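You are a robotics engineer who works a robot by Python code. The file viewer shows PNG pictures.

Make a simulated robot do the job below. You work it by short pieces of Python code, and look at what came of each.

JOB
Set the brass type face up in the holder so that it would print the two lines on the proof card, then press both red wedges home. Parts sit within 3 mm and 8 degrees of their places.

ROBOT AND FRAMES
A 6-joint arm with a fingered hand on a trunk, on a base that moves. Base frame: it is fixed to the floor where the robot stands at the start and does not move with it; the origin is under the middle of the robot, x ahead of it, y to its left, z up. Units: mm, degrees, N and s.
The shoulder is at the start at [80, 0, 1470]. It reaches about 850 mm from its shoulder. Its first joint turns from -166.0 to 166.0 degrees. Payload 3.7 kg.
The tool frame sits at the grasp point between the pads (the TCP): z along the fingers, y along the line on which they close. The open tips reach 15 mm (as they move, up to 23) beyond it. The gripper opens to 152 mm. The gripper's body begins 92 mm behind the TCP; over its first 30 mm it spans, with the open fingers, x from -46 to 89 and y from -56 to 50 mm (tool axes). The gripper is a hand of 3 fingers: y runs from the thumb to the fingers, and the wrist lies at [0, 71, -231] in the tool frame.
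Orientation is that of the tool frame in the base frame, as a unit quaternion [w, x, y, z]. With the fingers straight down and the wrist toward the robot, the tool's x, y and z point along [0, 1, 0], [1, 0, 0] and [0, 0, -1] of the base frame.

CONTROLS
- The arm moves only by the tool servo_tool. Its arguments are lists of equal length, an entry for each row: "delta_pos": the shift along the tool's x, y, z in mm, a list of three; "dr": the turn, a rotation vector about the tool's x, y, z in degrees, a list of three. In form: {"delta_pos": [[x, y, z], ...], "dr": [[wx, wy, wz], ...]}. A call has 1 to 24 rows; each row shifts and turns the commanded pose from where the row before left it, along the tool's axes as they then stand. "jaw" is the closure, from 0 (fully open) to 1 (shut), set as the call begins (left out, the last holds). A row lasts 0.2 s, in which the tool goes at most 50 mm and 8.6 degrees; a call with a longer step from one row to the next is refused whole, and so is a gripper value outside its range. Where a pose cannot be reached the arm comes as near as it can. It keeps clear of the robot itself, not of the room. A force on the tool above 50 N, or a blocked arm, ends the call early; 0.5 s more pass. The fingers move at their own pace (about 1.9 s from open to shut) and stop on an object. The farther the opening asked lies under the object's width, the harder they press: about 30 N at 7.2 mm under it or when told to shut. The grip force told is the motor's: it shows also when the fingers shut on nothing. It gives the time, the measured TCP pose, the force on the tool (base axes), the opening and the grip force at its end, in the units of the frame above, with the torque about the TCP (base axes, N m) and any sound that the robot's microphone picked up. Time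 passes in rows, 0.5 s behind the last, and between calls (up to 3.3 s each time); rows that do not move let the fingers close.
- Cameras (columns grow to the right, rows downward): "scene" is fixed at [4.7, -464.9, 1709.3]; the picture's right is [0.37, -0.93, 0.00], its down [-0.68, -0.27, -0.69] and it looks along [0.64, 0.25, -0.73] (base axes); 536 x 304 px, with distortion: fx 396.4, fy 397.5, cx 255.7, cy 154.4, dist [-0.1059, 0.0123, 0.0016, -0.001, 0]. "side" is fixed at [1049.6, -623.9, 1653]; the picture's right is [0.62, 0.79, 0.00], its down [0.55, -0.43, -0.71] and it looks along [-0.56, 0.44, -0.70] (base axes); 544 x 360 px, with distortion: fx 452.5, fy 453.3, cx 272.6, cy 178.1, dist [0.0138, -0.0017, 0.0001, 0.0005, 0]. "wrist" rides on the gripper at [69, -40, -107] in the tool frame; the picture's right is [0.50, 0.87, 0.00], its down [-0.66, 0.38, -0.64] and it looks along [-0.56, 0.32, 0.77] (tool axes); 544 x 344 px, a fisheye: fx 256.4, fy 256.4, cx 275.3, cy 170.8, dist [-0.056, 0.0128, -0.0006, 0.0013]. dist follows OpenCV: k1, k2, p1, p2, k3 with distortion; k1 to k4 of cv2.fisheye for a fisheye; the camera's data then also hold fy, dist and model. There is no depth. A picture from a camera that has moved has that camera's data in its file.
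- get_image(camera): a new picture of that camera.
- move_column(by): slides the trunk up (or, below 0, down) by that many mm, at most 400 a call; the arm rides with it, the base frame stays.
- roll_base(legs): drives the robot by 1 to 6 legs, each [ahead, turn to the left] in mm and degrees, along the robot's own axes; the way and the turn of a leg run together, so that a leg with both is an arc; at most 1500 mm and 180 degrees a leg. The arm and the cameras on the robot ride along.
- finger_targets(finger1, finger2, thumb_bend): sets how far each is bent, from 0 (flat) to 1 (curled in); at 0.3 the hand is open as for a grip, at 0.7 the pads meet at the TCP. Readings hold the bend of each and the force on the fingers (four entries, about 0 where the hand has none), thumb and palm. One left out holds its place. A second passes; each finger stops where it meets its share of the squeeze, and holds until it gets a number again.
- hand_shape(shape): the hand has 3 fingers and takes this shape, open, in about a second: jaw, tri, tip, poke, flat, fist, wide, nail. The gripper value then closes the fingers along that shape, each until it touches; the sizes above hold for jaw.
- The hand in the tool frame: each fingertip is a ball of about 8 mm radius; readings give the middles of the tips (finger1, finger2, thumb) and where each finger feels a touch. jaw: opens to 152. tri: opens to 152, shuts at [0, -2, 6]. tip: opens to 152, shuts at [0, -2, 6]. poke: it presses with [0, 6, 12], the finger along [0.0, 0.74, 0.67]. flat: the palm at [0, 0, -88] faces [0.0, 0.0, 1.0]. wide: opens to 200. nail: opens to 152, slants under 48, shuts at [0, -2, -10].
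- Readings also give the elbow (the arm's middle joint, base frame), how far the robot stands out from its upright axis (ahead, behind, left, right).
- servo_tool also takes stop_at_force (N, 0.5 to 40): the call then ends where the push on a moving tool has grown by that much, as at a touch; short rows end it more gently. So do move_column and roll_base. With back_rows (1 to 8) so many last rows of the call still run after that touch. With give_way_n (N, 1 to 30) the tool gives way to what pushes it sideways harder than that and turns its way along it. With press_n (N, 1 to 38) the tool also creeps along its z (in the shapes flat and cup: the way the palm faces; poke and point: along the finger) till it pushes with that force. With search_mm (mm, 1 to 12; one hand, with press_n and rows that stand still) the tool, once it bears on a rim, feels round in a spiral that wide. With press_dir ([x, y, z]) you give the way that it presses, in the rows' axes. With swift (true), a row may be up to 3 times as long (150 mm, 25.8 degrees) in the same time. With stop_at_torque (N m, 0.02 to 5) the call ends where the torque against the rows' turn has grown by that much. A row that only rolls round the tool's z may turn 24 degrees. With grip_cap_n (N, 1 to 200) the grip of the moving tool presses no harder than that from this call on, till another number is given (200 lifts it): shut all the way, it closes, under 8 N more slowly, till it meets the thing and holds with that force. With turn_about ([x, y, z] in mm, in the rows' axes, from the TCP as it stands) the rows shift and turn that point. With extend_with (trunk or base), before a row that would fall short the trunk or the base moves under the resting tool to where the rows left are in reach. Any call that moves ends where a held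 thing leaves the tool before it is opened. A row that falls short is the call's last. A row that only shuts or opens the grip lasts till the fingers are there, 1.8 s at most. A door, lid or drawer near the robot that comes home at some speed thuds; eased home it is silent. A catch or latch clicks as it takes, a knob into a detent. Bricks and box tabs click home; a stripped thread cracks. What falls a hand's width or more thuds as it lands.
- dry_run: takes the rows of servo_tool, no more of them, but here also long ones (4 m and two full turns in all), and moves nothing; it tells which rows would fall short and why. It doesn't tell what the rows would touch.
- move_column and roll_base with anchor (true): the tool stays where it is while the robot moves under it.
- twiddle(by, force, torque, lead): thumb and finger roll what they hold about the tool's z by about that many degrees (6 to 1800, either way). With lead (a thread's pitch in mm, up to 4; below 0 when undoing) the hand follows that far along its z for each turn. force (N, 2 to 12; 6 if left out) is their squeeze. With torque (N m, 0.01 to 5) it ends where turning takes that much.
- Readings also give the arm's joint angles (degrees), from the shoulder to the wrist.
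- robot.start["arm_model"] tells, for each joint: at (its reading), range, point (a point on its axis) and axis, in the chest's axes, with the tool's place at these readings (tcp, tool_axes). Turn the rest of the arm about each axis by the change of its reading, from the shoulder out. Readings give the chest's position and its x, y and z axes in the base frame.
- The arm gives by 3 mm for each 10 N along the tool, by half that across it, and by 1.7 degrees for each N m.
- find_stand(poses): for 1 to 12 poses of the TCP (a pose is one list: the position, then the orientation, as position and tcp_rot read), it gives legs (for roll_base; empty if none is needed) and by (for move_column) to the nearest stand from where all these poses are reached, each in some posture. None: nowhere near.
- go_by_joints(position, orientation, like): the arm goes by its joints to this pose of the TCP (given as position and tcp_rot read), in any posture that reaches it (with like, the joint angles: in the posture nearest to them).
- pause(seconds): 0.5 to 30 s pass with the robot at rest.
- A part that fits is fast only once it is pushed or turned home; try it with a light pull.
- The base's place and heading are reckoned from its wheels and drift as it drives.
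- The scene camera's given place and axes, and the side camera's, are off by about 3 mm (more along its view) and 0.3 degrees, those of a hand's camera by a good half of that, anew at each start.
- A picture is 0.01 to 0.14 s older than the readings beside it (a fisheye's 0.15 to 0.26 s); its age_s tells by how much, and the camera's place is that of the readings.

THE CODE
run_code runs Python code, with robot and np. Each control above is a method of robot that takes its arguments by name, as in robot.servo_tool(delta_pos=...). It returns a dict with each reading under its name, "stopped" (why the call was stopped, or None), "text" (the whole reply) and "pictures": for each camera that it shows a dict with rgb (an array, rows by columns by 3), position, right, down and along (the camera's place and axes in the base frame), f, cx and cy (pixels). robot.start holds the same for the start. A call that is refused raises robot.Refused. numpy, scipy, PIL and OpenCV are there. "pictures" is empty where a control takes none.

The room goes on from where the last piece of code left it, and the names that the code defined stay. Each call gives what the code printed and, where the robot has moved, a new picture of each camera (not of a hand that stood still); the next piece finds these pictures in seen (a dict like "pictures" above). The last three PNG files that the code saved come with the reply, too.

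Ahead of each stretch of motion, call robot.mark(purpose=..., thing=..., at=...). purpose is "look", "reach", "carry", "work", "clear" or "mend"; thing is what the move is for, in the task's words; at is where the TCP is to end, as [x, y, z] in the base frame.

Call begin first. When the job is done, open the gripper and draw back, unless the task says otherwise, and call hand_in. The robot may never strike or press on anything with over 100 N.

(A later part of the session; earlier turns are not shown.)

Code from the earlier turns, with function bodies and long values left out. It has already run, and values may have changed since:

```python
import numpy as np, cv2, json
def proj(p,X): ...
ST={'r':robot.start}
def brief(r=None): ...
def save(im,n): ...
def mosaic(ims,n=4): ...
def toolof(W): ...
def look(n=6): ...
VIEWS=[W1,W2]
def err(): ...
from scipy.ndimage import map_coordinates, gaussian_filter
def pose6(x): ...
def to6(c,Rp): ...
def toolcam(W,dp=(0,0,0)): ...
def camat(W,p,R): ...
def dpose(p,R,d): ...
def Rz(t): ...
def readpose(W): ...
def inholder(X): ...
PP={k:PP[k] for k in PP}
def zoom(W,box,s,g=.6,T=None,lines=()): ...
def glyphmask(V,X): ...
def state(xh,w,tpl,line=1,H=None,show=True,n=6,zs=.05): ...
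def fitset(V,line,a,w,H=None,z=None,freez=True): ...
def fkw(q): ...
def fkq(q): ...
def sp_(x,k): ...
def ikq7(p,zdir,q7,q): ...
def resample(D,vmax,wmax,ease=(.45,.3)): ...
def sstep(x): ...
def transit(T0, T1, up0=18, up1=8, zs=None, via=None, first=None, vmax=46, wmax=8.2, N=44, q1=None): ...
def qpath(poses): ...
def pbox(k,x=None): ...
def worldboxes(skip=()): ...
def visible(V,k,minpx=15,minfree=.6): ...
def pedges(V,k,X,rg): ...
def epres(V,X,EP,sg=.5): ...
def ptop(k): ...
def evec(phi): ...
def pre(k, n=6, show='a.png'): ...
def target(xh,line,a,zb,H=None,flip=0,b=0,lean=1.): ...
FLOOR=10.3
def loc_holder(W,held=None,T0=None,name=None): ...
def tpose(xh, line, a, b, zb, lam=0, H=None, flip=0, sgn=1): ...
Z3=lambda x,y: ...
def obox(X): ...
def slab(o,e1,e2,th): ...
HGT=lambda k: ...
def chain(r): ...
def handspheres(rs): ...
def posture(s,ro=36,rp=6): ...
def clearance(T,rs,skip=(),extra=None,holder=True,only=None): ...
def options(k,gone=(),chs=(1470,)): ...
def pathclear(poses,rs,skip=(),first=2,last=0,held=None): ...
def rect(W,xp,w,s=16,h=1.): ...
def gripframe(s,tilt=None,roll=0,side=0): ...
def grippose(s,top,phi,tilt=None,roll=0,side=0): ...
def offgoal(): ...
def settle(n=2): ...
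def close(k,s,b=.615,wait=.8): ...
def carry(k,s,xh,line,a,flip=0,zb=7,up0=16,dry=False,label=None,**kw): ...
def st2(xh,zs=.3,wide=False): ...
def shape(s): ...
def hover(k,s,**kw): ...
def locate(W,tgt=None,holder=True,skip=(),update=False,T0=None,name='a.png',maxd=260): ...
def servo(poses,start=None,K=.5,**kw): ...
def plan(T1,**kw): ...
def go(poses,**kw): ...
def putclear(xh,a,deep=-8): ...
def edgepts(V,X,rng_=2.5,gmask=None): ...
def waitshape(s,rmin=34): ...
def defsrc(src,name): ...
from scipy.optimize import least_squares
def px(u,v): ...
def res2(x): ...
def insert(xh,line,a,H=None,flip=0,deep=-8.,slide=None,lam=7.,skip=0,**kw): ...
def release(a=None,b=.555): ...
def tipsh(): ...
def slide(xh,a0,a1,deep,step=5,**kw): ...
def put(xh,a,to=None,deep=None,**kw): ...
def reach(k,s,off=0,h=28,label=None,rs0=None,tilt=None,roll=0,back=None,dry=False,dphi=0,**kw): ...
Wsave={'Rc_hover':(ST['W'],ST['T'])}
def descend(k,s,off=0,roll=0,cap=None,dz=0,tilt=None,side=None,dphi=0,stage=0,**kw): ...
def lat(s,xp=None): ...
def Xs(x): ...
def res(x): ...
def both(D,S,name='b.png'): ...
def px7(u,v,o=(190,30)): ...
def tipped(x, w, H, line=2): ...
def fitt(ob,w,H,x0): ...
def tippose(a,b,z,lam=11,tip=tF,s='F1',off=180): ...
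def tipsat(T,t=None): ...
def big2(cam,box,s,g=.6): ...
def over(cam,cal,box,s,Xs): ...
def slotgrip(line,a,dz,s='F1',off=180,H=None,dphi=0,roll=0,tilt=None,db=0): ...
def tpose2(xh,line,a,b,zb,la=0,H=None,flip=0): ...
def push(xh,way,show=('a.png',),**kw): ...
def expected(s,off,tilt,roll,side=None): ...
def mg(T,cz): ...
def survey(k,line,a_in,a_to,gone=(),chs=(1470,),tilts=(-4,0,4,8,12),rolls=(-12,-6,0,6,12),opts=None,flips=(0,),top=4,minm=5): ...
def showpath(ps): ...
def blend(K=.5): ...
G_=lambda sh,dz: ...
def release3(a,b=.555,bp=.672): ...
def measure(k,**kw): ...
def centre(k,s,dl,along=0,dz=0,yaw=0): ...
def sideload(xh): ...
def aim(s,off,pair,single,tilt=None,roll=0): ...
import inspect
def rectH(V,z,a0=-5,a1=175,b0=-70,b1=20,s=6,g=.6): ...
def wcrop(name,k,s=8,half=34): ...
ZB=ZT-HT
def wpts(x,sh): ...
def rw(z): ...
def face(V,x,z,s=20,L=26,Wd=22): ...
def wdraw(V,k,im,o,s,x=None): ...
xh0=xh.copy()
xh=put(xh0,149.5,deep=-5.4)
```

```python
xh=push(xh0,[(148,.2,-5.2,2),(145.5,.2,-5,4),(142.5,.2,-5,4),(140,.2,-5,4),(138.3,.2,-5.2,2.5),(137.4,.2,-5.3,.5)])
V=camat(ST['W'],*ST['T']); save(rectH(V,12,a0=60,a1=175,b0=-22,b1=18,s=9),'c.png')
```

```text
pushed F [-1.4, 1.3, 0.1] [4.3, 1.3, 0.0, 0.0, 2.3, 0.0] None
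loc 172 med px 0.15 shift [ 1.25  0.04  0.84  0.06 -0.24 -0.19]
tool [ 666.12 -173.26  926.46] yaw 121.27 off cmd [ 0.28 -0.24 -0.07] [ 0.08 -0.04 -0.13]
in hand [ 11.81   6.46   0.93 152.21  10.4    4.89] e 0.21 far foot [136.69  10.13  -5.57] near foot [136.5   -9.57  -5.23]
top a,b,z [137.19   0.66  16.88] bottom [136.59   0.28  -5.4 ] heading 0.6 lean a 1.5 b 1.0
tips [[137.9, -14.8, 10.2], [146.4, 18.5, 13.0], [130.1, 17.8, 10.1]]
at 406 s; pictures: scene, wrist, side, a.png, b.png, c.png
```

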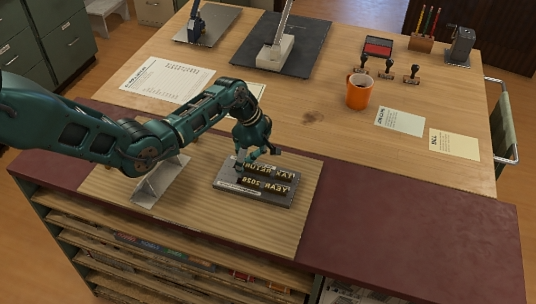

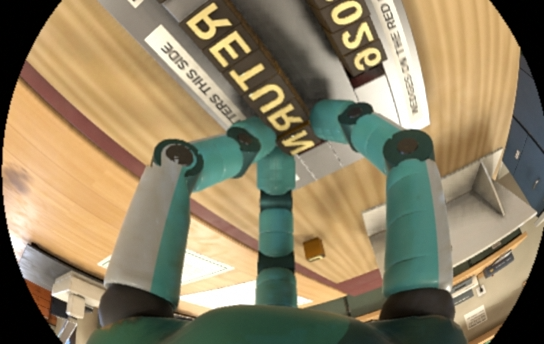

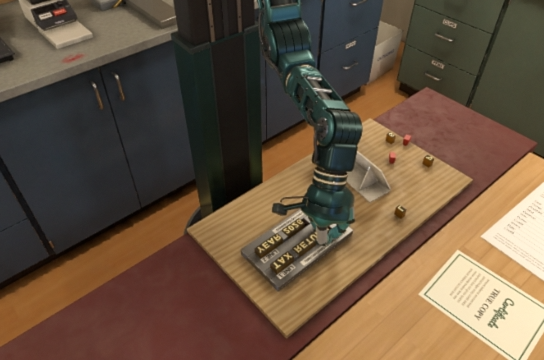

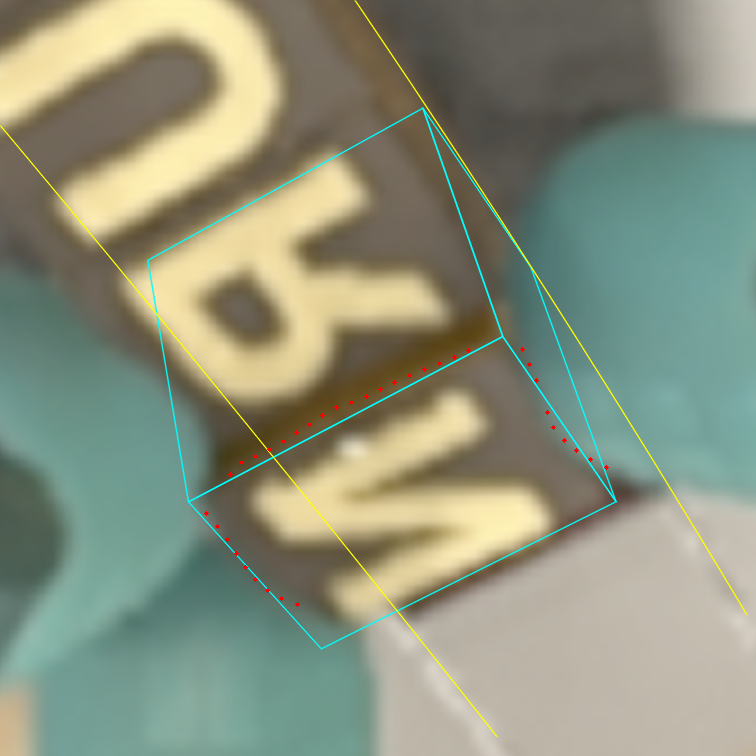

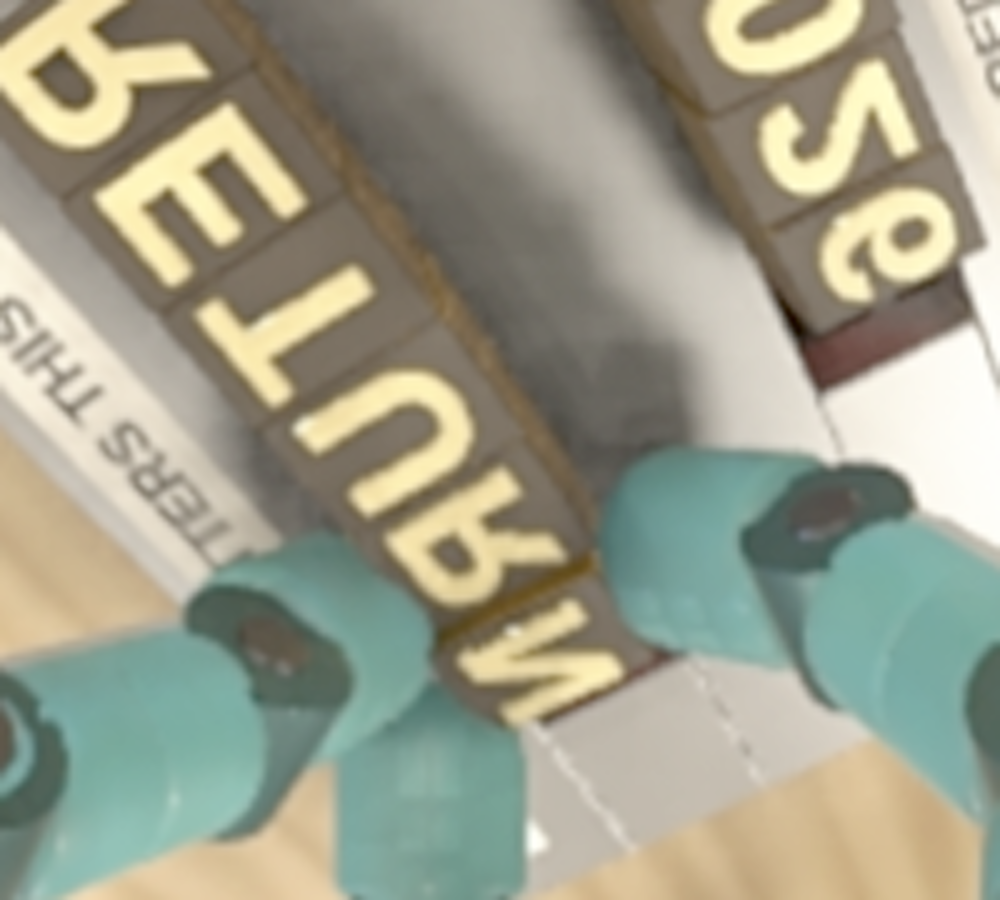

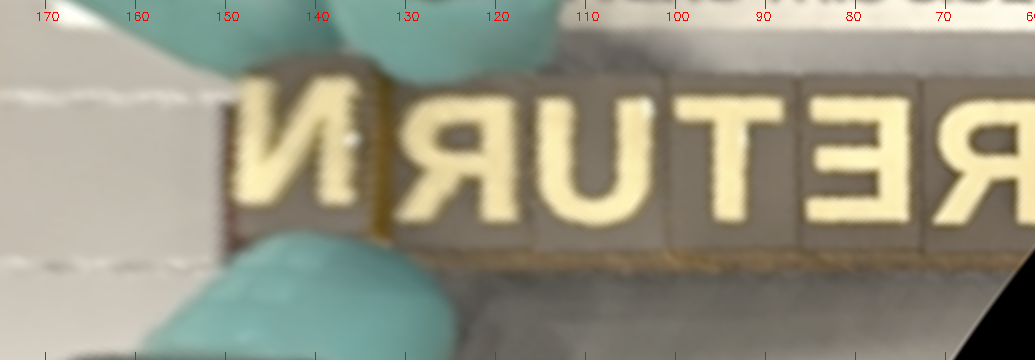

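```python
release3(138.4,b=.565)
ST['r']=robot.pause(seconds=.5)
W=look(8); T=loc_holder(W,T0=ST['cmd']); V=camat(W,*T); ST['T']=T; tipsh(); Wsave['N_set']=(W,T)
save(np.vstack([rectH(V,12,a0=60,a1=175,b0=-68,b1=18,s=8)]),'c.png')
for k in ('w1','w2'):
    for line,a in ((1,154),(2,128.7)):
        print(k,line); survey(k,line,a,a,tilts=(0,4),rolls=(-6,0,6),top=1,flips=(0,180),opts=[('F1',180),('F1',0),('F2',0),('F2',180),('T',0),('T',180)])
```

```text
released [0.1, 0.0, 0.0, 0.0, 0.1, 0.0] [[30.2, 17.0, 5.8], [-13.1, 6.7, 5.6], [0.5, -14.0, 5.6]] [-1.1, 0.2, -0.2]
loc 174 med px 0.16 shift [ 0.33 -0.63 -0.24  0.04 -0.17 -0.11]
tips [[138.1, -20.6, 12.5], [149.5, 22.4, 13.6], [125.2, 20.2, 9.4]]
w1 1
w1 F1 0 flip 180 tilt 0 roll 0 (1470, (12, 159), (38, -133)) (20.0, '5', 'F10')
w1 F2 180 flip 0 tilt 4 roll -6 (1470, (33, -138), (23, 95)) (4.8, '5', 'F10')
w1 F2 180 flip 180 tilt 4 roll -6 (1470, (33, -138), (13, -82)) (4.8, '5', 'F10')
w1 T 0 flip 0 tilt 0 roll -6 (1470, (5, -75), (21, 150)) (20.2, '5', 'T0')
w1 T 180 flip 180 tilt 0 roll 0 (1470, (14, 98), (20, 151)) (3.8, '5', 'F20')
w1 2
w1 F1 0 flip 180 tilt 0 roll 0 (1470, (12, 159), (31, -140)) (20.0, '5', 'F10')
w1 F2 180 flip 0 tilt 4 roll -6 (1470, (33, -138), (16, 92)) (4.8, '5', 'F10')
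w1 F2 180 flip 180 tilt 4 roll 0 (1470, (36, -135), (13, -86)) (2.7, '5', 'F10')
w1 T 0 flip 0 tilt 0 roll -6 (1470, (5, -75), (26, 145)) (20.2, '5', 'T0')
w1 T 180 flip 180 tilt 0 roll 0 (1470, (14, 98), (26, 145)) (3.8, '5', 'F20')
w2 1
w2 F1 0 flip 180 tilt 4 roll 0 (1470, (30, 121), (37, -134)) (29.5, 'w1', 'T1')
w2 T 0 flip 0 tilt 4 roll 0 (1470, (21, -107), (22, 149)) (29.5, 'w1', 'F21')
w2 2
w2 F1 0 flip 180 tilt 4 roll 0 (1470, (30, 121), (31, -140)) (29.5, 'w1', 'T1')
w2 T 0 flip 0 tilt 4 roll 0 (1470, (21, -107), (28, 143)) (29.5, 'w1', 'F21')
at 407 s; pictures: scene, wrist, side, c.png
```

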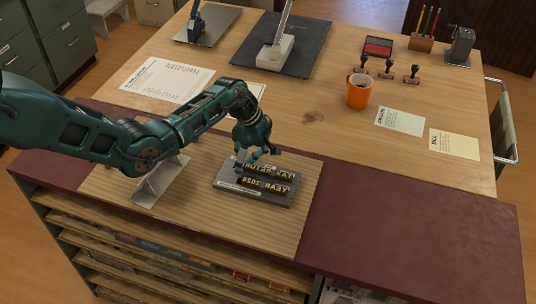

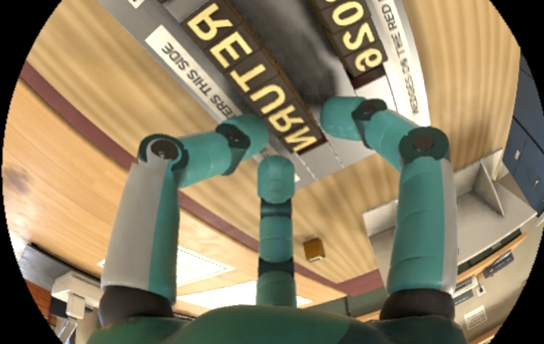

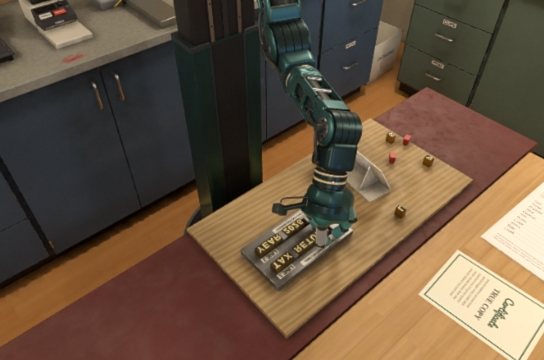

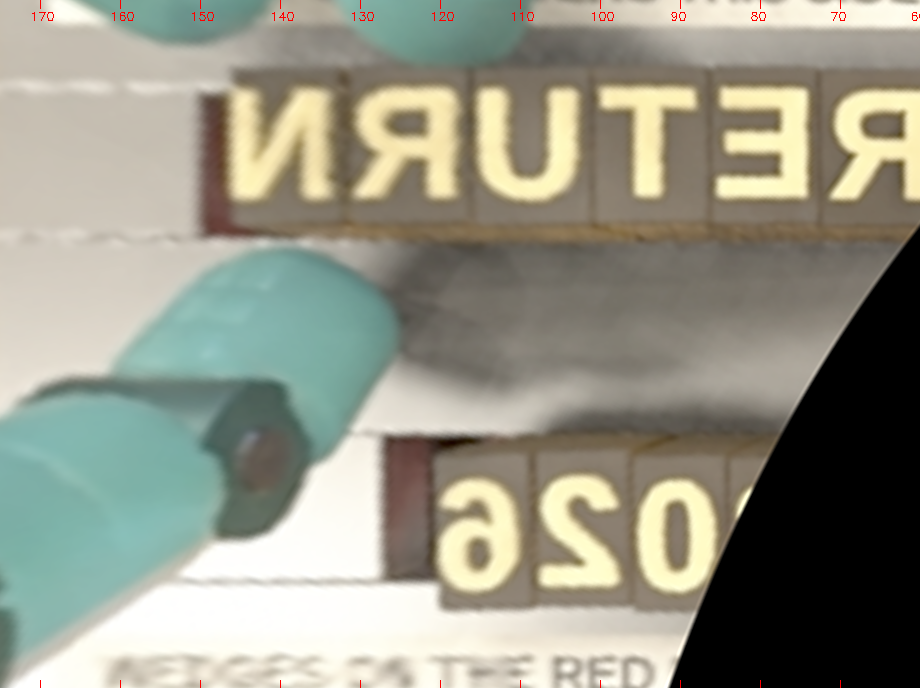

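```python
print(len(VIEWS))
cand=[]
for i,Wv in enumerate(VIEWS):
    try: p,R=readpose(Wv)
    except Exception: continue
    h=inholder(Wv['position'][None])[0]
    if abs(h[1])<90 and 0<h[0]<220 and h[2]<190: cand.append((i,h.round(0)))
print(cand[-60:])
```

```text
186
[(74, array([190.,   9.,  97.])), (75, array([190.,   9.,  97.])), (82, array([ 56., -74., 140.])), (83, array([ 56., -74., 140.])), (84, array([ 56., -74., 140.])), (85, array([ 54., -67., 127.])), (86, array([ 40., -69., 128.])), (87, array([ 40., -69., 128.])), (88, array([ 69., -68., 138.])), (89, array([ 69., -69., 138.])), (90, array([ 10., -72., 136.])), (91, array([ 13., -75., 131.])), (92, array([ 19., -74., 133.])), (93, array([ 54., -65., 142.])), (94, array([ 53., -67., 125.])), (95, array([ 54., -66., 124.])), (96, array([ 54., -67., 133.])), (97, array([ 33., -67., 132.])), (112, array([  2.,  38., 121.])), (117, array([ 29.,  16., 146.])), (118, array([ 29.,  16., 146.])), (119, array([ 30.,  23., 130.])), (120, array([ 30.,  26., 138.])), (121, array([  9.,  25., 137.])), (122, array([206., -54., 136.])), (123, array([211., -52., 108.])), (124, array([210., -54., 109.])), (125, array([210., -54., 108.])), (134, array([ 45., -68., 144.])), (135, array([ 45., -68., 144.])), (136, array([ 47., -68., 129.])), (137, array([ 46., -68., 131.])), (138, array([ 65., -73., 140.])), (139, array([ 63., -74., 141.])), (140, array([ 41., -66., 125.])), (141, array([ 42., -66., 125.])), (142, array([ 42., -68., 130.])), (148, array([ 70., -27., 149.])), (149, array([ 70., -27., 149.])), (150, array([ 67., -32., 135.])), (151, array([ 65., -31., 136.])), (152, array([ 64., -31., 136.])), (156, array([ 43.,  21., 148.])), (157, array([ 43.,  21., 148.])), (158, array([ 42.,  24., 126.])), (159, array([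 27.,  27., 128.])), (164, array([ 68.,  24., 147.])), (165, array([ 68.,  24., 147.])), (166, array([ 72.,  19., 140.])), (167, array([ 72.,  32., 135.])), (168, array([ 59.,  34., 133.])), (173, array([ 68., -30., 137.])), (174, array([ 68., -30., 137.])), (175, array([ 74., -21., 129.])), (176, array([ 61., -20., 128.])), (181, array([ 58., -34., 123.])), (182, array([ 58., -34., 123.])), (183, array([ 63., -27., 110.])), (184, array([ 52., -26., 112.])), (185, array([ 51., -26., 112.]))]
at 407 s; pictures: none, as the robot has not moved
```

```python
ims=[]
for i,(a0,a1,b0,b1) in [(122,(105,175,-62,14)),(124,(105,175,-62,14)),(158,(105,175,-62,14)),(167,(105,175,-62,14))]:
    Wv=VIEWS[i]; T=loc_holder(Wv); V=camat(Wv,*T); print(i,inholder(V['position'][None]).round(0))
    ims.append(np.vstack([rectH(V,-FLOOR,a0,a1,b0,b1,s=6,g=.55),rectH(V,0,a0,a1,b0,b1,s=6,g=.55)]))
save(np.hstack(ims),'a.png')
```

```text
loc 13 med px 0.33 shift [-0.54  1.63 -0.33  0.03  0.03 -0.04]
122 [[111. -34. 121.]]
loc 9 med px 0.13 shift [-0.61 -0.48 -0.16  0.01 -0.   -0.02]
124 [[111. -34. 108.]]
loc 34 med px 0.40 shift [ 0.01 -1.89 -0.54 -0.03 -0.    0.02]
158 [[ 35.   3. 117.]]
loc 42 med px 0.32 shift [-0.03 -1.14  1.29 -0.08  0.06 -0.04]
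167 [[ 50.   8. 126.]]
at 407 s; pictures: a.png
```

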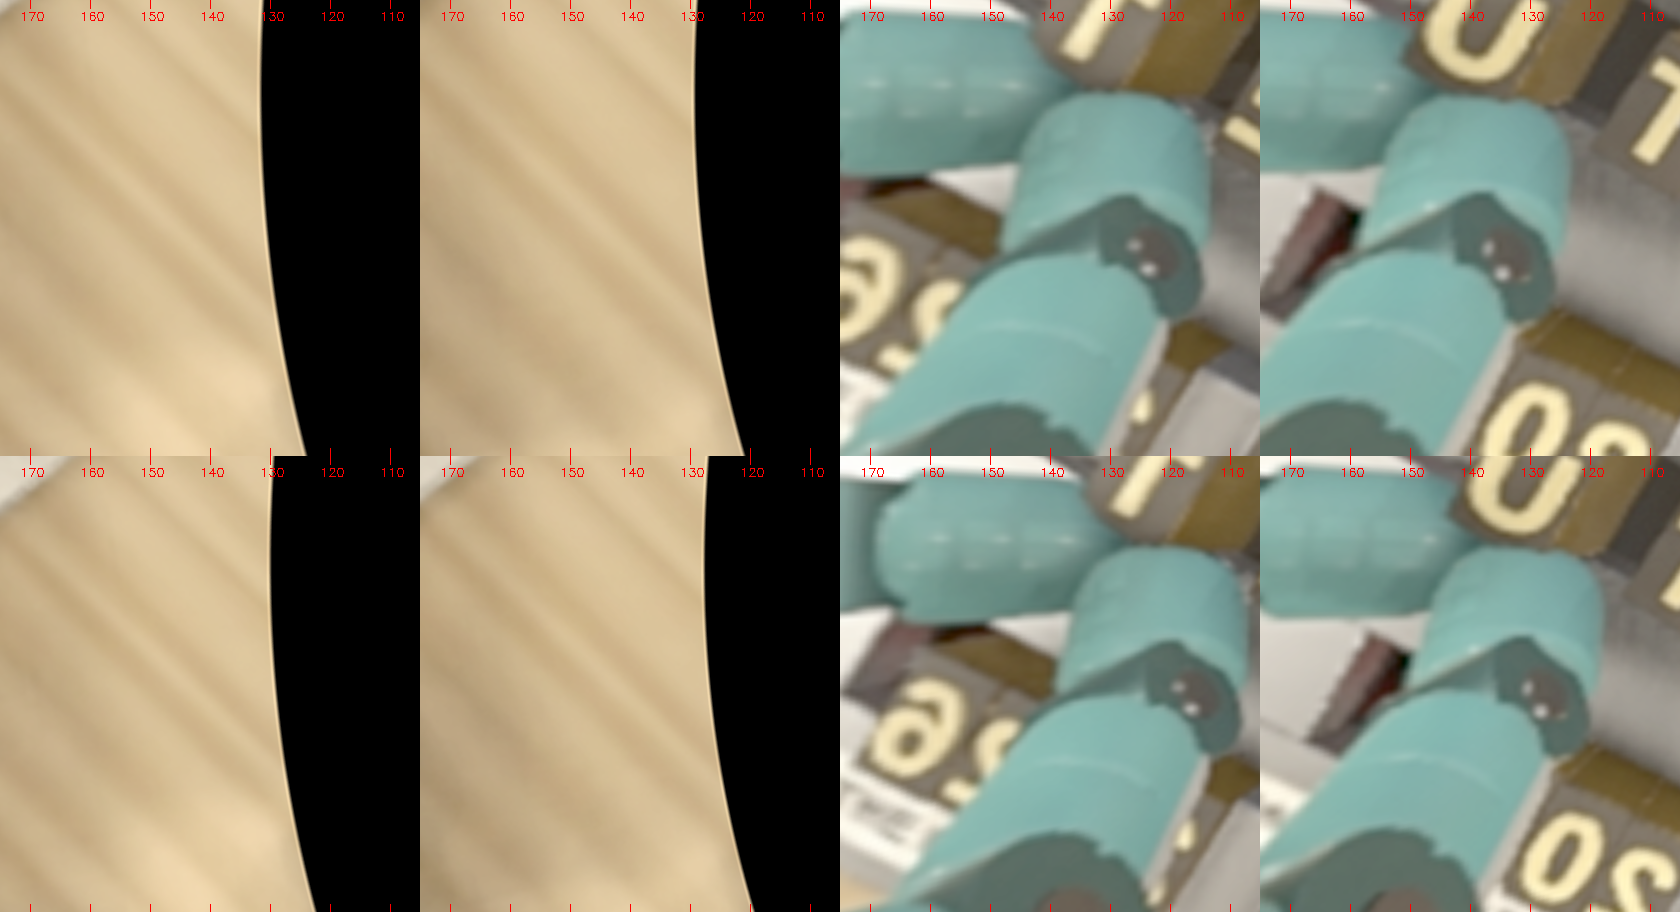

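```python
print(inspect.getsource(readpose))
ims=[]
for i,(a0,a1,b0,b1) in [(122,(105,175,-62,14)),(124,(105,175,-62,14)),(159,(105,175,-62,14)),(168,(105,175,-62,14))]:
    Wv=VIEWS[i]; T=loc_holder(Wv,T0=toolof(Wv)); V=camat(Wv,*T); print(i,inholder(V['position'][None]).round(0))
    ims.append(np.vstack([rectH(V,-FLOOR,a0,a1,b0,b1,s=6,g=.55),rectH(V,0,a0,a1,b0,b1,s=6,g=.55)]))
save(np.hstack(ims),'a.png')
```

```text
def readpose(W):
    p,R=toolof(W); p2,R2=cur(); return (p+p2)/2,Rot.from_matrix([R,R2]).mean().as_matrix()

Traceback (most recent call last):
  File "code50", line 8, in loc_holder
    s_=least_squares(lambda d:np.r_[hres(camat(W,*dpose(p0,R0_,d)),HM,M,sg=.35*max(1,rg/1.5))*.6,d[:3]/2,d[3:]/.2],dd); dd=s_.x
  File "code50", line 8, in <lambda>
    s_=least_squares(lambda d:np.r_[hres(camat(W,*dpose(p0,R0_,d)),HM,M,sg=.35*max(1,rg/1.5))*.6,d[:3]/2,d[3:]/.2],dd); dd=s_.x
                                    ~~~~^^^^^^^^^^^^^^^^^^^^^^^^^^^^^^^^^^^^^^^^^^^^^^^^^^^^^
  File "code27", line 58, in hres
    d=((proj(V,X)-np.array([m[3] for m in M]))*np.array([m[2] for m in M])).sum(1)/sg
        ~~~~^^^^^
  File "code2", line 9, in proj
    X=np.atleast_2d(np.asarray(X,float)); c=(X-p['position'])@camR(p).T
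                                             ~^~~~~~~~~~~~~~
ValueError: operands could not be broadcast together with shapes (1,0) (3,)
at 407 s; pictures: none, as the robot has not moved
```

```python
ims=[]
for i in (137,141,159,168,176):
    a0,a1,b0,b1=(115,170,-62,14)
    Wv=VIEWS[i]
    try: T=loc_holder(Wv,T0=toolof(Wv))
    except Exception as e: print(i,'skip'); continue
    V=camat(Wv,*T); print(i,inholder(V['position'][None]).round(0))
    ims.append(np.vstack([rectH(V,-FLOOR,a0,a1,b0,b1,s=6,g=.55),rectH(V,0,a0,a1,b0,b1,s=6,g=.55)]))
save(np.hstack(ims),'a.png')
```

```text
loc 228 med px 0.19 shift [ 0.11  0.22  1.7  -0.2   0.28 -0.07]
137 [[ 48. -66. 132.]]
loc 231 med px 0.20 shift [ 0.43 -0.73  0.81 -0.07  0.29 -0.01]
141 [[ 43. -64. 125.]]
loc 244 med px 0.21 shift [-0.06  0.62 -0.23  0.27 -0.    0.07]
159 [[ 29.  26. 127.]]
loc 267 med px 0.26 shift [-1.22 -0.29  0.46  0.1   0.02  0.06]
168 [[ 60.  32. 132.]]
loc 202 med px 0.24 shift [ 0.18  1.06  0.29  0.26 -0.01  0.17]
176 [[ 63. -19. 128.]]
at 407 s; pictures: a.png
```

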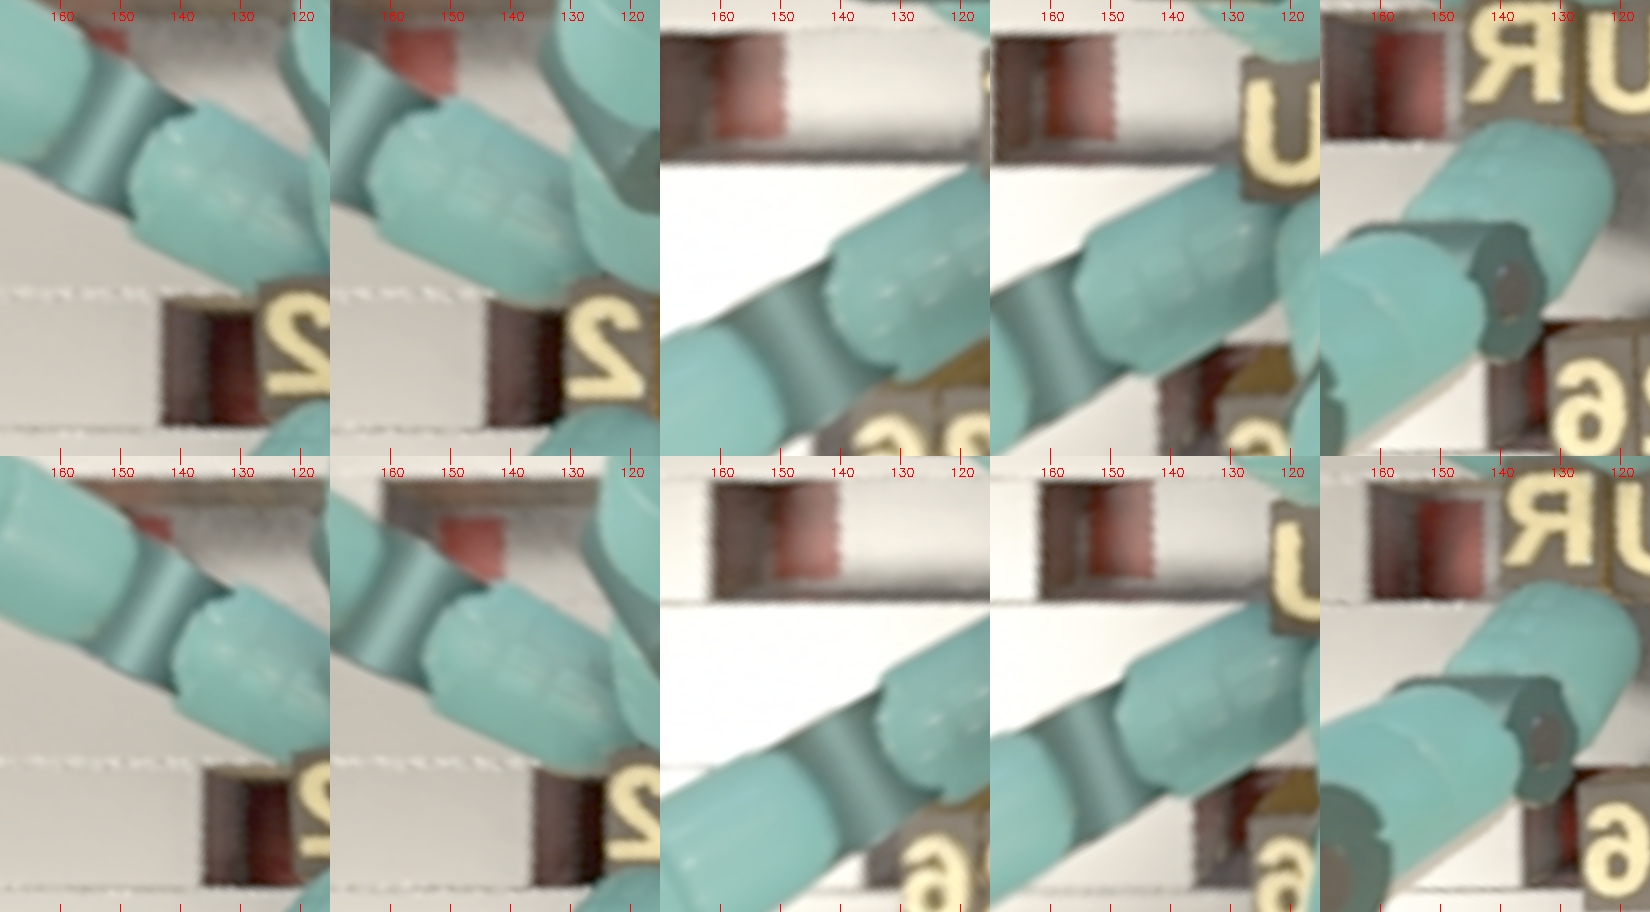

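```python
src='''
WL,WT,WB,WH,WK=19.55,13.5,7.6,20.5,5.5
def wverts(c,Rp):
    o=[[sx*WL/2,sy*w/2,z] for w,z in ((WT,0),(WT,WK-WH),(WB,-WH)) for sx,sy in((1,1),(1,-1),(-1,-1),(-1,1))]
    return np.array(o)@Rp.T+c
WF={'top':[0,1,2,3],'e+':[0,1,5,9,8,4],'e-':[2,3,7,11,10,6],'s+':[0,3,7,4],'s-':[1,2,6,5],'c+':[4,7,11,8],'c-':[5,6,10,9],'foot':[8,9,10,11]}
WE={}
for f_,v_ in WF.items():
    for i_ in range(len(v_)): WE.setdefault(tuple(sorted((v_[i_],v_[(i_+1)%len(v_)]))),[]).append(f_)
def wedgepts(V,X,rg,toponly=False):
    im=V['rgb'].astype(float); red=im[...,0]-(im[...,1]+im[...,2])/2; lin=(im/255)**2.2; lum=lin.mean(2)**(1/1.6)*255; c=X.mean(0); vis={}
    for f,v in WF.items():
        n=np.cross(X[v[1]]-X[v[0]],X[v[2]]-X[v[0]]); n/=np.linalg.norm(n); n*=np.sign(n@(X[v].mean(0)-c)); d=V['position']-X[v].mean(0); vis[f]=n@d/np.linalg.norm(d)
    E=[]; t=np.linspace(-rg-1,rg+1,int((rg+1)*8)+1); cu=proj(V,c[None])[0]
    for (i,j),(f,g) in WE.items():
        if max(vis[f],vis[g])<=0 or (toponly and min(i,j)>3): continue
        sil=min(vis[f],vis[g])<=0
        if not sil and (min(vis[f],vis[g])<.2 or {f[0],g[0]}=={'s','c'}): continue
        a,b=proj(V,X[[i,j]]); ln=np.linalg.norm(b-a)
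        if ln<5: continue
        for s in np.linspace(2/ln,1-2/ln,max(2,int(ln/1.6))):
            if toponly and max(i,j)>3 and s>.5: continue
            P_=X[i]+(X[j]-X[i])*s; u,u2=proj(V,np.array([P_,P_+(X[j]-X[i])*.01])); d=(u2-u)/np.linalg.norm(u2-u); n=np.array([-d[1],d[0]]); n*=np.sign(n@(u-cu))
            Q=u+t[:,None]*n; col=np.stack([map_coordinates(im[...,k],Q[:,::-1].T,order=1) for k in range(3)],1)
            pr=map_coordinates(red if sil else lum,Q[:,::-1].T,order=1); gr=np.gradient(gaussian_filter(pr,2),t); gr=-gr if sil else np.abs(gr); m=gr[4:-4].argmax()+4
            if gr[m]<(7 if sil else 6) or m in(4,len(t)-5): continue
            near=np.abs(t-t[m])<2.3
            if (col[near,1]>col[near,0]+6).any(): continue
            inn=col[max(0,m-6)]
            if inn[0]<1.45*inn[1]: continue
            dm=.5*(gr[m-1]-gr[m+1])/(gr[m-1]-2*gr[m]+gr[m+1]-1e-9); E.append((i,j,s,n,u+(t[m]+dm*(t[1]-t[0]))*n))
    return E
def wres(V,X,E):
    if not E: return np.zeros(0)
    d=((proj(V,np.array([X[i]+(X[j]-X[i])*s for i,j,s,n,u in E]))-np.array([e[4] for e in E]))*np.array([e[3] for e in E])).sum(1)/.35
    return np.sign(d)*np.sqrt(2*(np.sqrt(1+d*d)-1))*.6
def wfit(x,VX,x0,sg,rgs=(5,3,2,1.5),toponly=False):
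    x=np.array(x,float)
    for rg in rgs:
        E=wedgepts(*VX(x),rg,toponly); x=least_squares(lambda x:np.r_[wres(*VX(x),E),(x-x0)/sg],x).x
    return x,E,np.median(np.abs(wres(*VX(x),E)))/.6*.35 if E else 9
def wshow(V,X,E,s=8,half=42,lines=()):
    o=np.round(proj(V,X).mean(0)).astype(int)-half; o=np.clip(o,0,[544-2*half,344-2*half]); im=big2(V,[o[0],o[1],o[0]+2*half,o[1]+2*half],s,.8); q=lambda u:tuple(((u-o+.5)*s-.5).astype(int).tolist()); U=proj(V,X)
    for (i,j) in WE: cv2.line(im,q(U[i]),q(U[j]),(0,255,255),1)
    for e in E: cv2.circle(im,q(e[4]),2,(0,0,255),-1)
    for l in lines:
        u=proj(V,l); cv2.polylines(im,[np.array([q(p) for p in u])],False,(255,255,0),1)
    return im
def wtable(k,W,T,sh=(.7,.7,.7),sw=(.6,.6,1.5)):
    VX=lambda x:(camat(W,*dpose(*T,x[3:])),wverts(np.array([x[0],x[1],ZB+WH]),Rz(x[2])))
    x0=np.r_[PP[k][:3],np.zeros(6)]; x,E,e=wfit(x0,VX,x0,np.r_[sw,sh,[.12]*3]); print(k,x[:3].round(2),'hand shift',x[3:].round(2),'n',len(E),'e %.2f'%e)
    return x[:3],dpose(*T,x[3:]),wshow(*VX(x),E)
'''
for n in ('wedgepts',): pass
try: defsrc(src,'wedgecode')
except Exception as e: print('defsrc',e); exec(src)
ims=[]
for n,k in [('U_down','w1'),('Rb_down','w2'),('Rb_hover','w2'),('Rb_down','w1'),('N_hover','w1'),('Tb_hover','w2')]:
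    x,T,im=wtable(k,*Wsave[n]); ims.append(cv2.resize(im,(540,540)))
save(mosaic(ims,3),'a.png')
```

```text
w1 [557.93 205.68 -70.58] hand shift [-0.06 -0.02 -0.16  0.02  0.03 -0.  ] n 78 e 0.20
w2 [579.68 124.63 -46.42] hand shift [ 0.27 -0.12 -1.42 -0.03  0.03 -0.01] n 90 e 0.20
w2 [579.76 124.62 -46.47] hand shift [ 0.15 -0.1  -1.02 -0.01  0.03 -0.01] n 66 e 0.19
w1 [557.66 205.92 -70.5 ] hand shift [ 0.31 -0.35 -0.76 -0.07  0.   -0.03] n 88 e 0.22
w1 [557.91 205.76 -71.87] hand shift [-0.03 -0.14 -0.05 -0.02  0.    0.01] n 46 e 0.19
w2 [579.51 124.61 -47.64] hand shift [ 0.5  -0.09  0.32  0.01 -0.03  0.02] n 60 e 0.23
at 407 s; pictures: a.png
```

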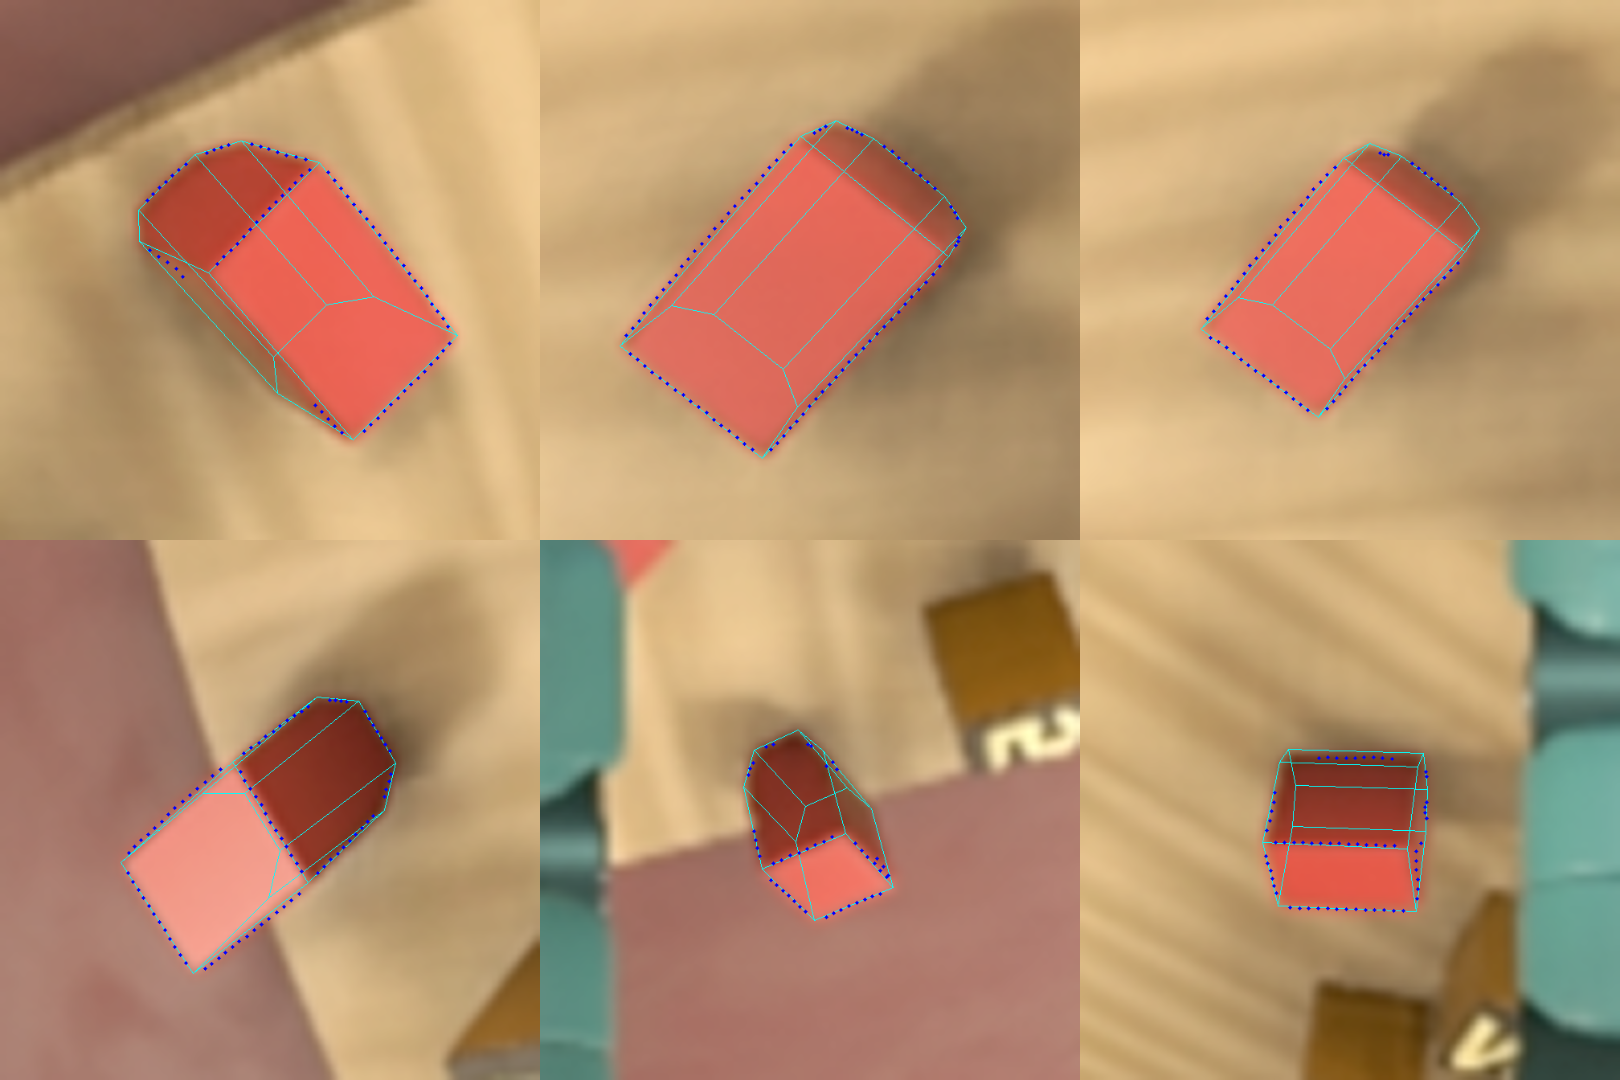

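```python
WL,WT=19.75,13.8
PP['w2']=[579.7,124.6,-46.6]; PP['w1']=[557.85,205.75,-70.8]
for tl,ro in ((2,3),(4,3),(2,6),(0,4)):
    T=grippose('T',ptop('w2'),PP['w2'][2],tl,ro,1.4); xe=expected('T',0,tl,ro)
    print(tl,ro,mg(T,1470),mg((T[0]+[0,0,28],T[1]),1470),clearance(T,posture('T'),('w2',))[:2],[mg(tpose(xe,l,a,0,z,lam,20.5,0),1470) for l,a in((1,154.3),(2,129)) for z,lam in ((22,2.5),(0,7))])
ps=reach('w2','T',0,rs0={'F1':35,'T':14,'F2':14},via=[[640,-60,1026],[590,70,1030]],zs=995,tilt=2,roll=3,h=28,dry=True,label='red wedge')
showpath(ps)
```

```text
2 3 (25, -105) (20, -109) [(29.1, 'w1', 'F21'), (34.2, '5', 'F20')] [(21, 150), (26, 145), (27, 144), (33, 138)]
4 3 (25, -103) (21, -107) [(28.0, 'w1', 'F21'), (33.7, '5', 'F20')] [(22, 149), (27, 144), (29, 142), (35, 136)]
2 6 (23, -106) (19, -110) [(28.0, 'w1', 'F21'), (34.2, '5', 'F20')] [(20, 151), (24, 147), (27, 144), (32, 139)]
0 4 (24, -106) (19, -110) [(29.9, 'w1', 'F21'), (34.6, '5', 'F20')] [(19, 152), (23, 148), (26, 145), (31, 140)]
rows 12 q min [ -32.   14.    0.   64.  -42. -102. -139.] max [  19.   29.    0.  105.  -18.  -68. -109.] ik err 0.0 max tilt 10 end [ -32.   14.    0.   89.  -42.  -94. -109.]
path clearance [((14.8, 'w2', 'T0'), 12)]
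not moved
[ 666. -174.  932.] [-0.03  0.17 -0.98] [  19.   29.    0.   64.  -18.  -68. -136.]
[ 666. -171.  963.] [-0.03  0.16 -0.99] [  19.   29.    0.   72.  -18.  -75. -139.]
[ 660. -146.  996.] [-0.03  0.14 -0.99] [  16.   27.    0.   83.  -19.  -83. -139.]
[ 650. -108. 1013.] [-0.03  0.12 -0.99] [  11.   24.    0.   91.  -22.  -89. -138.]
[ 639.  -68. 1020.] [-0.03  0.09 -1.  ] [   5.   21.    0.   97.  -25.  -93. -136.]
[ 626.  -27. 1025.] [-0.03  0.06 -1.  ] [  -2.   19.    0.  101.  -29.  -96. -134.]
[ 612.   13. 1026.] [-0.03  0.03 -1.  ] [  -9.   17.    0.  104.  -33.  -99. -131.]
[ 597.   53. 1024.] [-0.02  0.   -1.  ] [ -17.   16.    0.  105.  -37. -101. -127.]
[ 584.   92. 1015.] [-0.02 -0.02 -1.  ] [ -24.   15.    0.  103.  -40. -102. -123.]
[573. 125. 991.] [-0.02 -0.05 -1.  ] [ -30.   15.    0.   98.  -42. -101. -116.]
[570. 135. 951.] [-0.01 -0.06 -1.  ] [ -32.   14.    0.   90.  -42.  -95. -110.]
[570. 135. 944.] [-0.01 -0.06 -1.  ] [ -32.   14.    0.   89.  -42.  -94. -109.]
[570. 135. 944.] [-0.01 -0.06 -1.  ] [ -32.   14.    0.   89.  -42.  -94. -109.]
[570. 135. 944.] [-0.01 -0.06 -1.  ] [ -32.   14.    0.   89.  -42.  -94. -109.]
[570. 135. 944.] [-0.01 -0.06 -1.  ] [ -32.   14.    0.   89.  -42.  -94. -109.]
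at 407 s; pictures: none, as the robot has not moved
```

```python
ps=reach('w2','T',0,rs0={'F1':35,'T':14,'F2':14},via=[[640,-60,1026],[590,70,1030]],zs=995,tilt=2,roll=4,h=28,label='red wedge')
shape('T'); waitshape('T')
def wlocate(k,T0=None,upd=True):
    W=look(8); T0=T0 or readpose(W); sh=(1.5,1.5,1.)
    try:
        V0=camat(W,*T0); refs=[q for q in ('5','P') if visible(V0,q)]
        if refs: T0=locate(W,None,name=None,T0=T0,skip=('L',),holder=False); sh=(.8,.8,.7)
        print('refs',refs)
    except Exception as e: print('no refs',e)
    x,T,im=wtable(k,W,T0,sh=sh,sw=(.4,.4,1.2)); ST['T']=T; ST['V']=camat(W,*T); err(); save(im,'a.png'); ST['preim']=im
    if upd: PP[k]=list(x)
    p,R=T; ST['xp']=to6(R.T@(np.r_[x[:2],ZB+WH]-p),R.T@Rz(x[2])); print('in tool',ST['xp']); return ST['xp']
wlocate('w2')
```

```text
rows 12 q min [ -32.   15.    0.   64.  -42. -103. -139.] max [  19.   29.    0.  104.  -18.  -68. -110.] ik err 0.0 max tilt 10 end [ -32.   15.    0.   88.  -42.  -95. -110.]
path clearance [((14.8, 'w2', 'T0'), 12)]
t 410.5 pos [569.0, 134.2, 945.4] yaw 133.3 z [-0.03 -0.07 -1.  ] F [-0.1, -0.3, 0.1] w 28.0 ff 0.0 stop None
   q [-31.8, 14.5, 0.0, 88.5, -41.6, -95.2, -109.8] tips [[30.2, 17.0, 5.8], [-13.1, 6.7, 5.6], [0.5, -14.0, 5.6]] bend [0.56, 0.67, 0.67] [0.1, 0.1, 0.0, 0.0, 0.0, 0.0]
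tips [[7.9, 5.9, 6.9], [-7.4, 4.2, 5.2], [0.1, -36.3, 6.0]]
tips [[7.9, 5.9, 6.9], [-7.4, 4.2, 5.2], [0.1, -36.3, 6.0]]
shift [ 0.66 -0.42  0.96  0.01 -0.04 -0.02] holder pts 0
refs ['P']
w2 [579.65 124.56 -46.43] hand shift [ 0.19  0.16  0.83  0.02 -0.02 -0.  ] n 83 e 0.20
tool [569.62 134.02 946.47] yaw 133.29 off cmd [-0.51 -0.9   2.61] [ 0.25  0.25 -0.25]
in tool [ -3.12 -12.83  32.86  90.34  -1.64  -4.01]
at 413 s; pictures: scene, wrist, side, a.png
```

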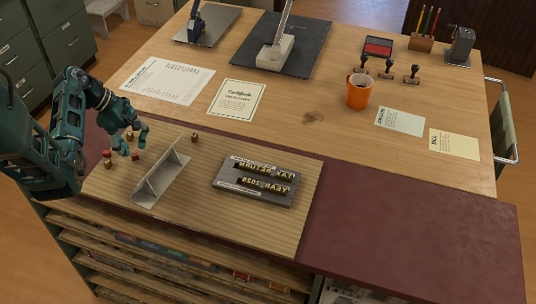

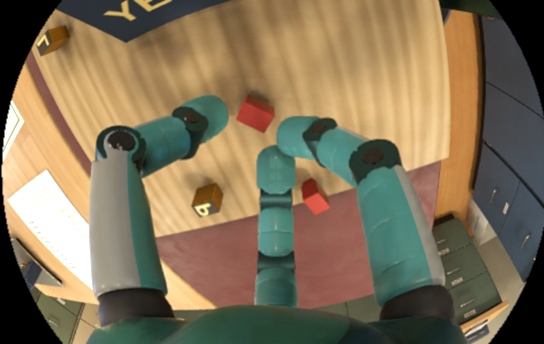

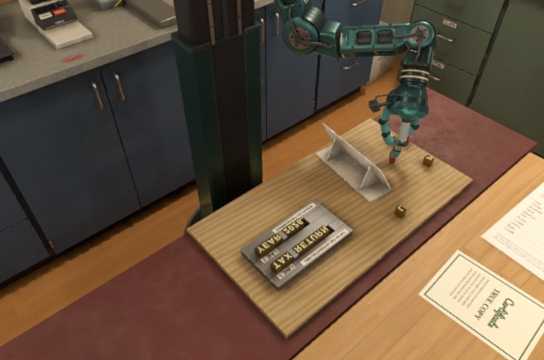

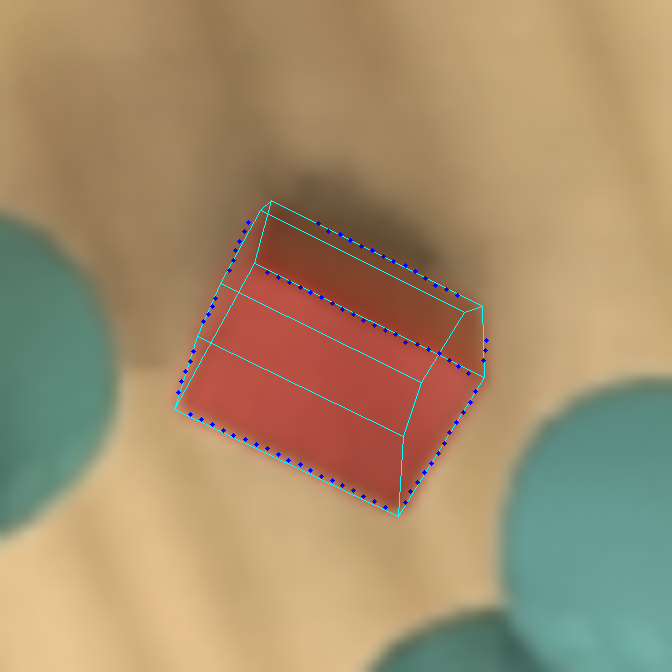

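```python
kw=aim('T',0,.8,.2,2,4)
r=descend('w2','T',0,cap=7,dz=0,**kw); brief()
wlocate('w2',T0=ST['cmd']); offgoal(); L=lat('T')
```

```text
t 414.2 pos [571.2, 134.2, 915.6] yaw 132.8 z [-0.03 -0.08 -1.  ] F [0.4, 0.2, -0.3] w 27.0 ff 0.0 stop None
   q [-31.9, 14.8, 0.0, 81.5, -42.0, -90.6, -105.1] tips [[7.9, 5.9, 6.9], [-7.4, 4.2, 5.2], [0.1, -36.3, 6.0]] bend [0.69, 0.7, 0.55] [0.0, 0.1, 0.0, 0.0, 0.1, 0.0]
shift [ 0.38 -1.95  0.71 -0.   -0.02 -0.04] holder pts 0
refs ['P']
w2 [579.53 124.31 -49.72] hand shift [ 0.49  0.98 -0.13  0.   -0.05  0.04] n 74 e 0.14
tool [571.69 134.59 916.39] yaw 132.56 off cmd [ 0.87 -0.97  0.58] [ 0.   -0.07  0.  ]
in tool [  0.96 -12.78   3.07  87.79  -2.05  -3.94]
hand off its goal: toward single 1.30, across 0.01, up 0.58
tips in the piece frame (along, across, up) [[-18.2, -7.9, -4.0], [-17.2, 7.5, -3.3], [23.6, 1.6, -2.1]] single across 1.60 pair across -0.20
at 414 s; pictures: scene, wrist, side, a.png
```

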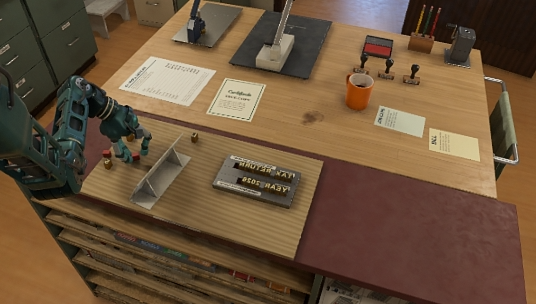

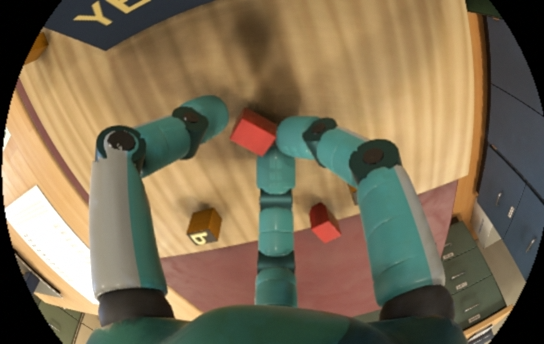

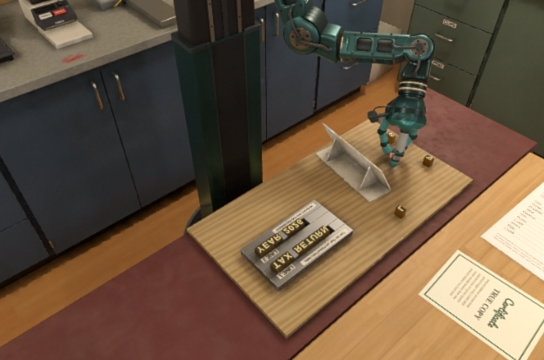

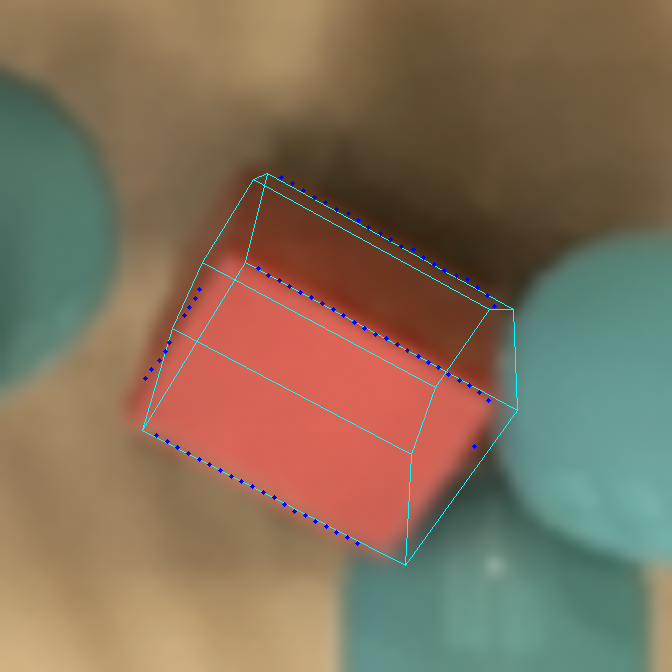

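```python
def whand(W,x0,sg=(2,2,.5,5,3,3),init=None,rgs=(3,2,1.5),toponly=False):
    Vt=toolcam(W); VX=lambda x:(Vt,wverts(*pose6(x))); x,E,e=wfit(x0 if init is None else init,VX,np.array(x0,float),np.array(sg,float),rgs,toponly); print('in hand',x.round(2),'n',len(E),'e %.2f'%e)
    return x,wshow(*VX(x),E)
x0=ST['xp'].copy(); x0[1]-=1.4
x,im=whand(ST['W'],x0,sg=(2,2,.5,5,.5,.5),rgs=(2,1.5,1.5)); save(im,'a.png'); lat('T',x); ST['xp']=x; ST['preim']=im
```

```text
in hand [  1.11 -13.87   2.89  87.24  -2.2   -3.65] n 76 e 0.09
tips in the piece frame (along, across, up) [[-19.2, -8.0, -4.3], [-18.3, 7.5, -3.5], [22.5, 1.9, -2.3]] single across 1.93 pair across -0.27
at 414 s; pictures: a.png
```

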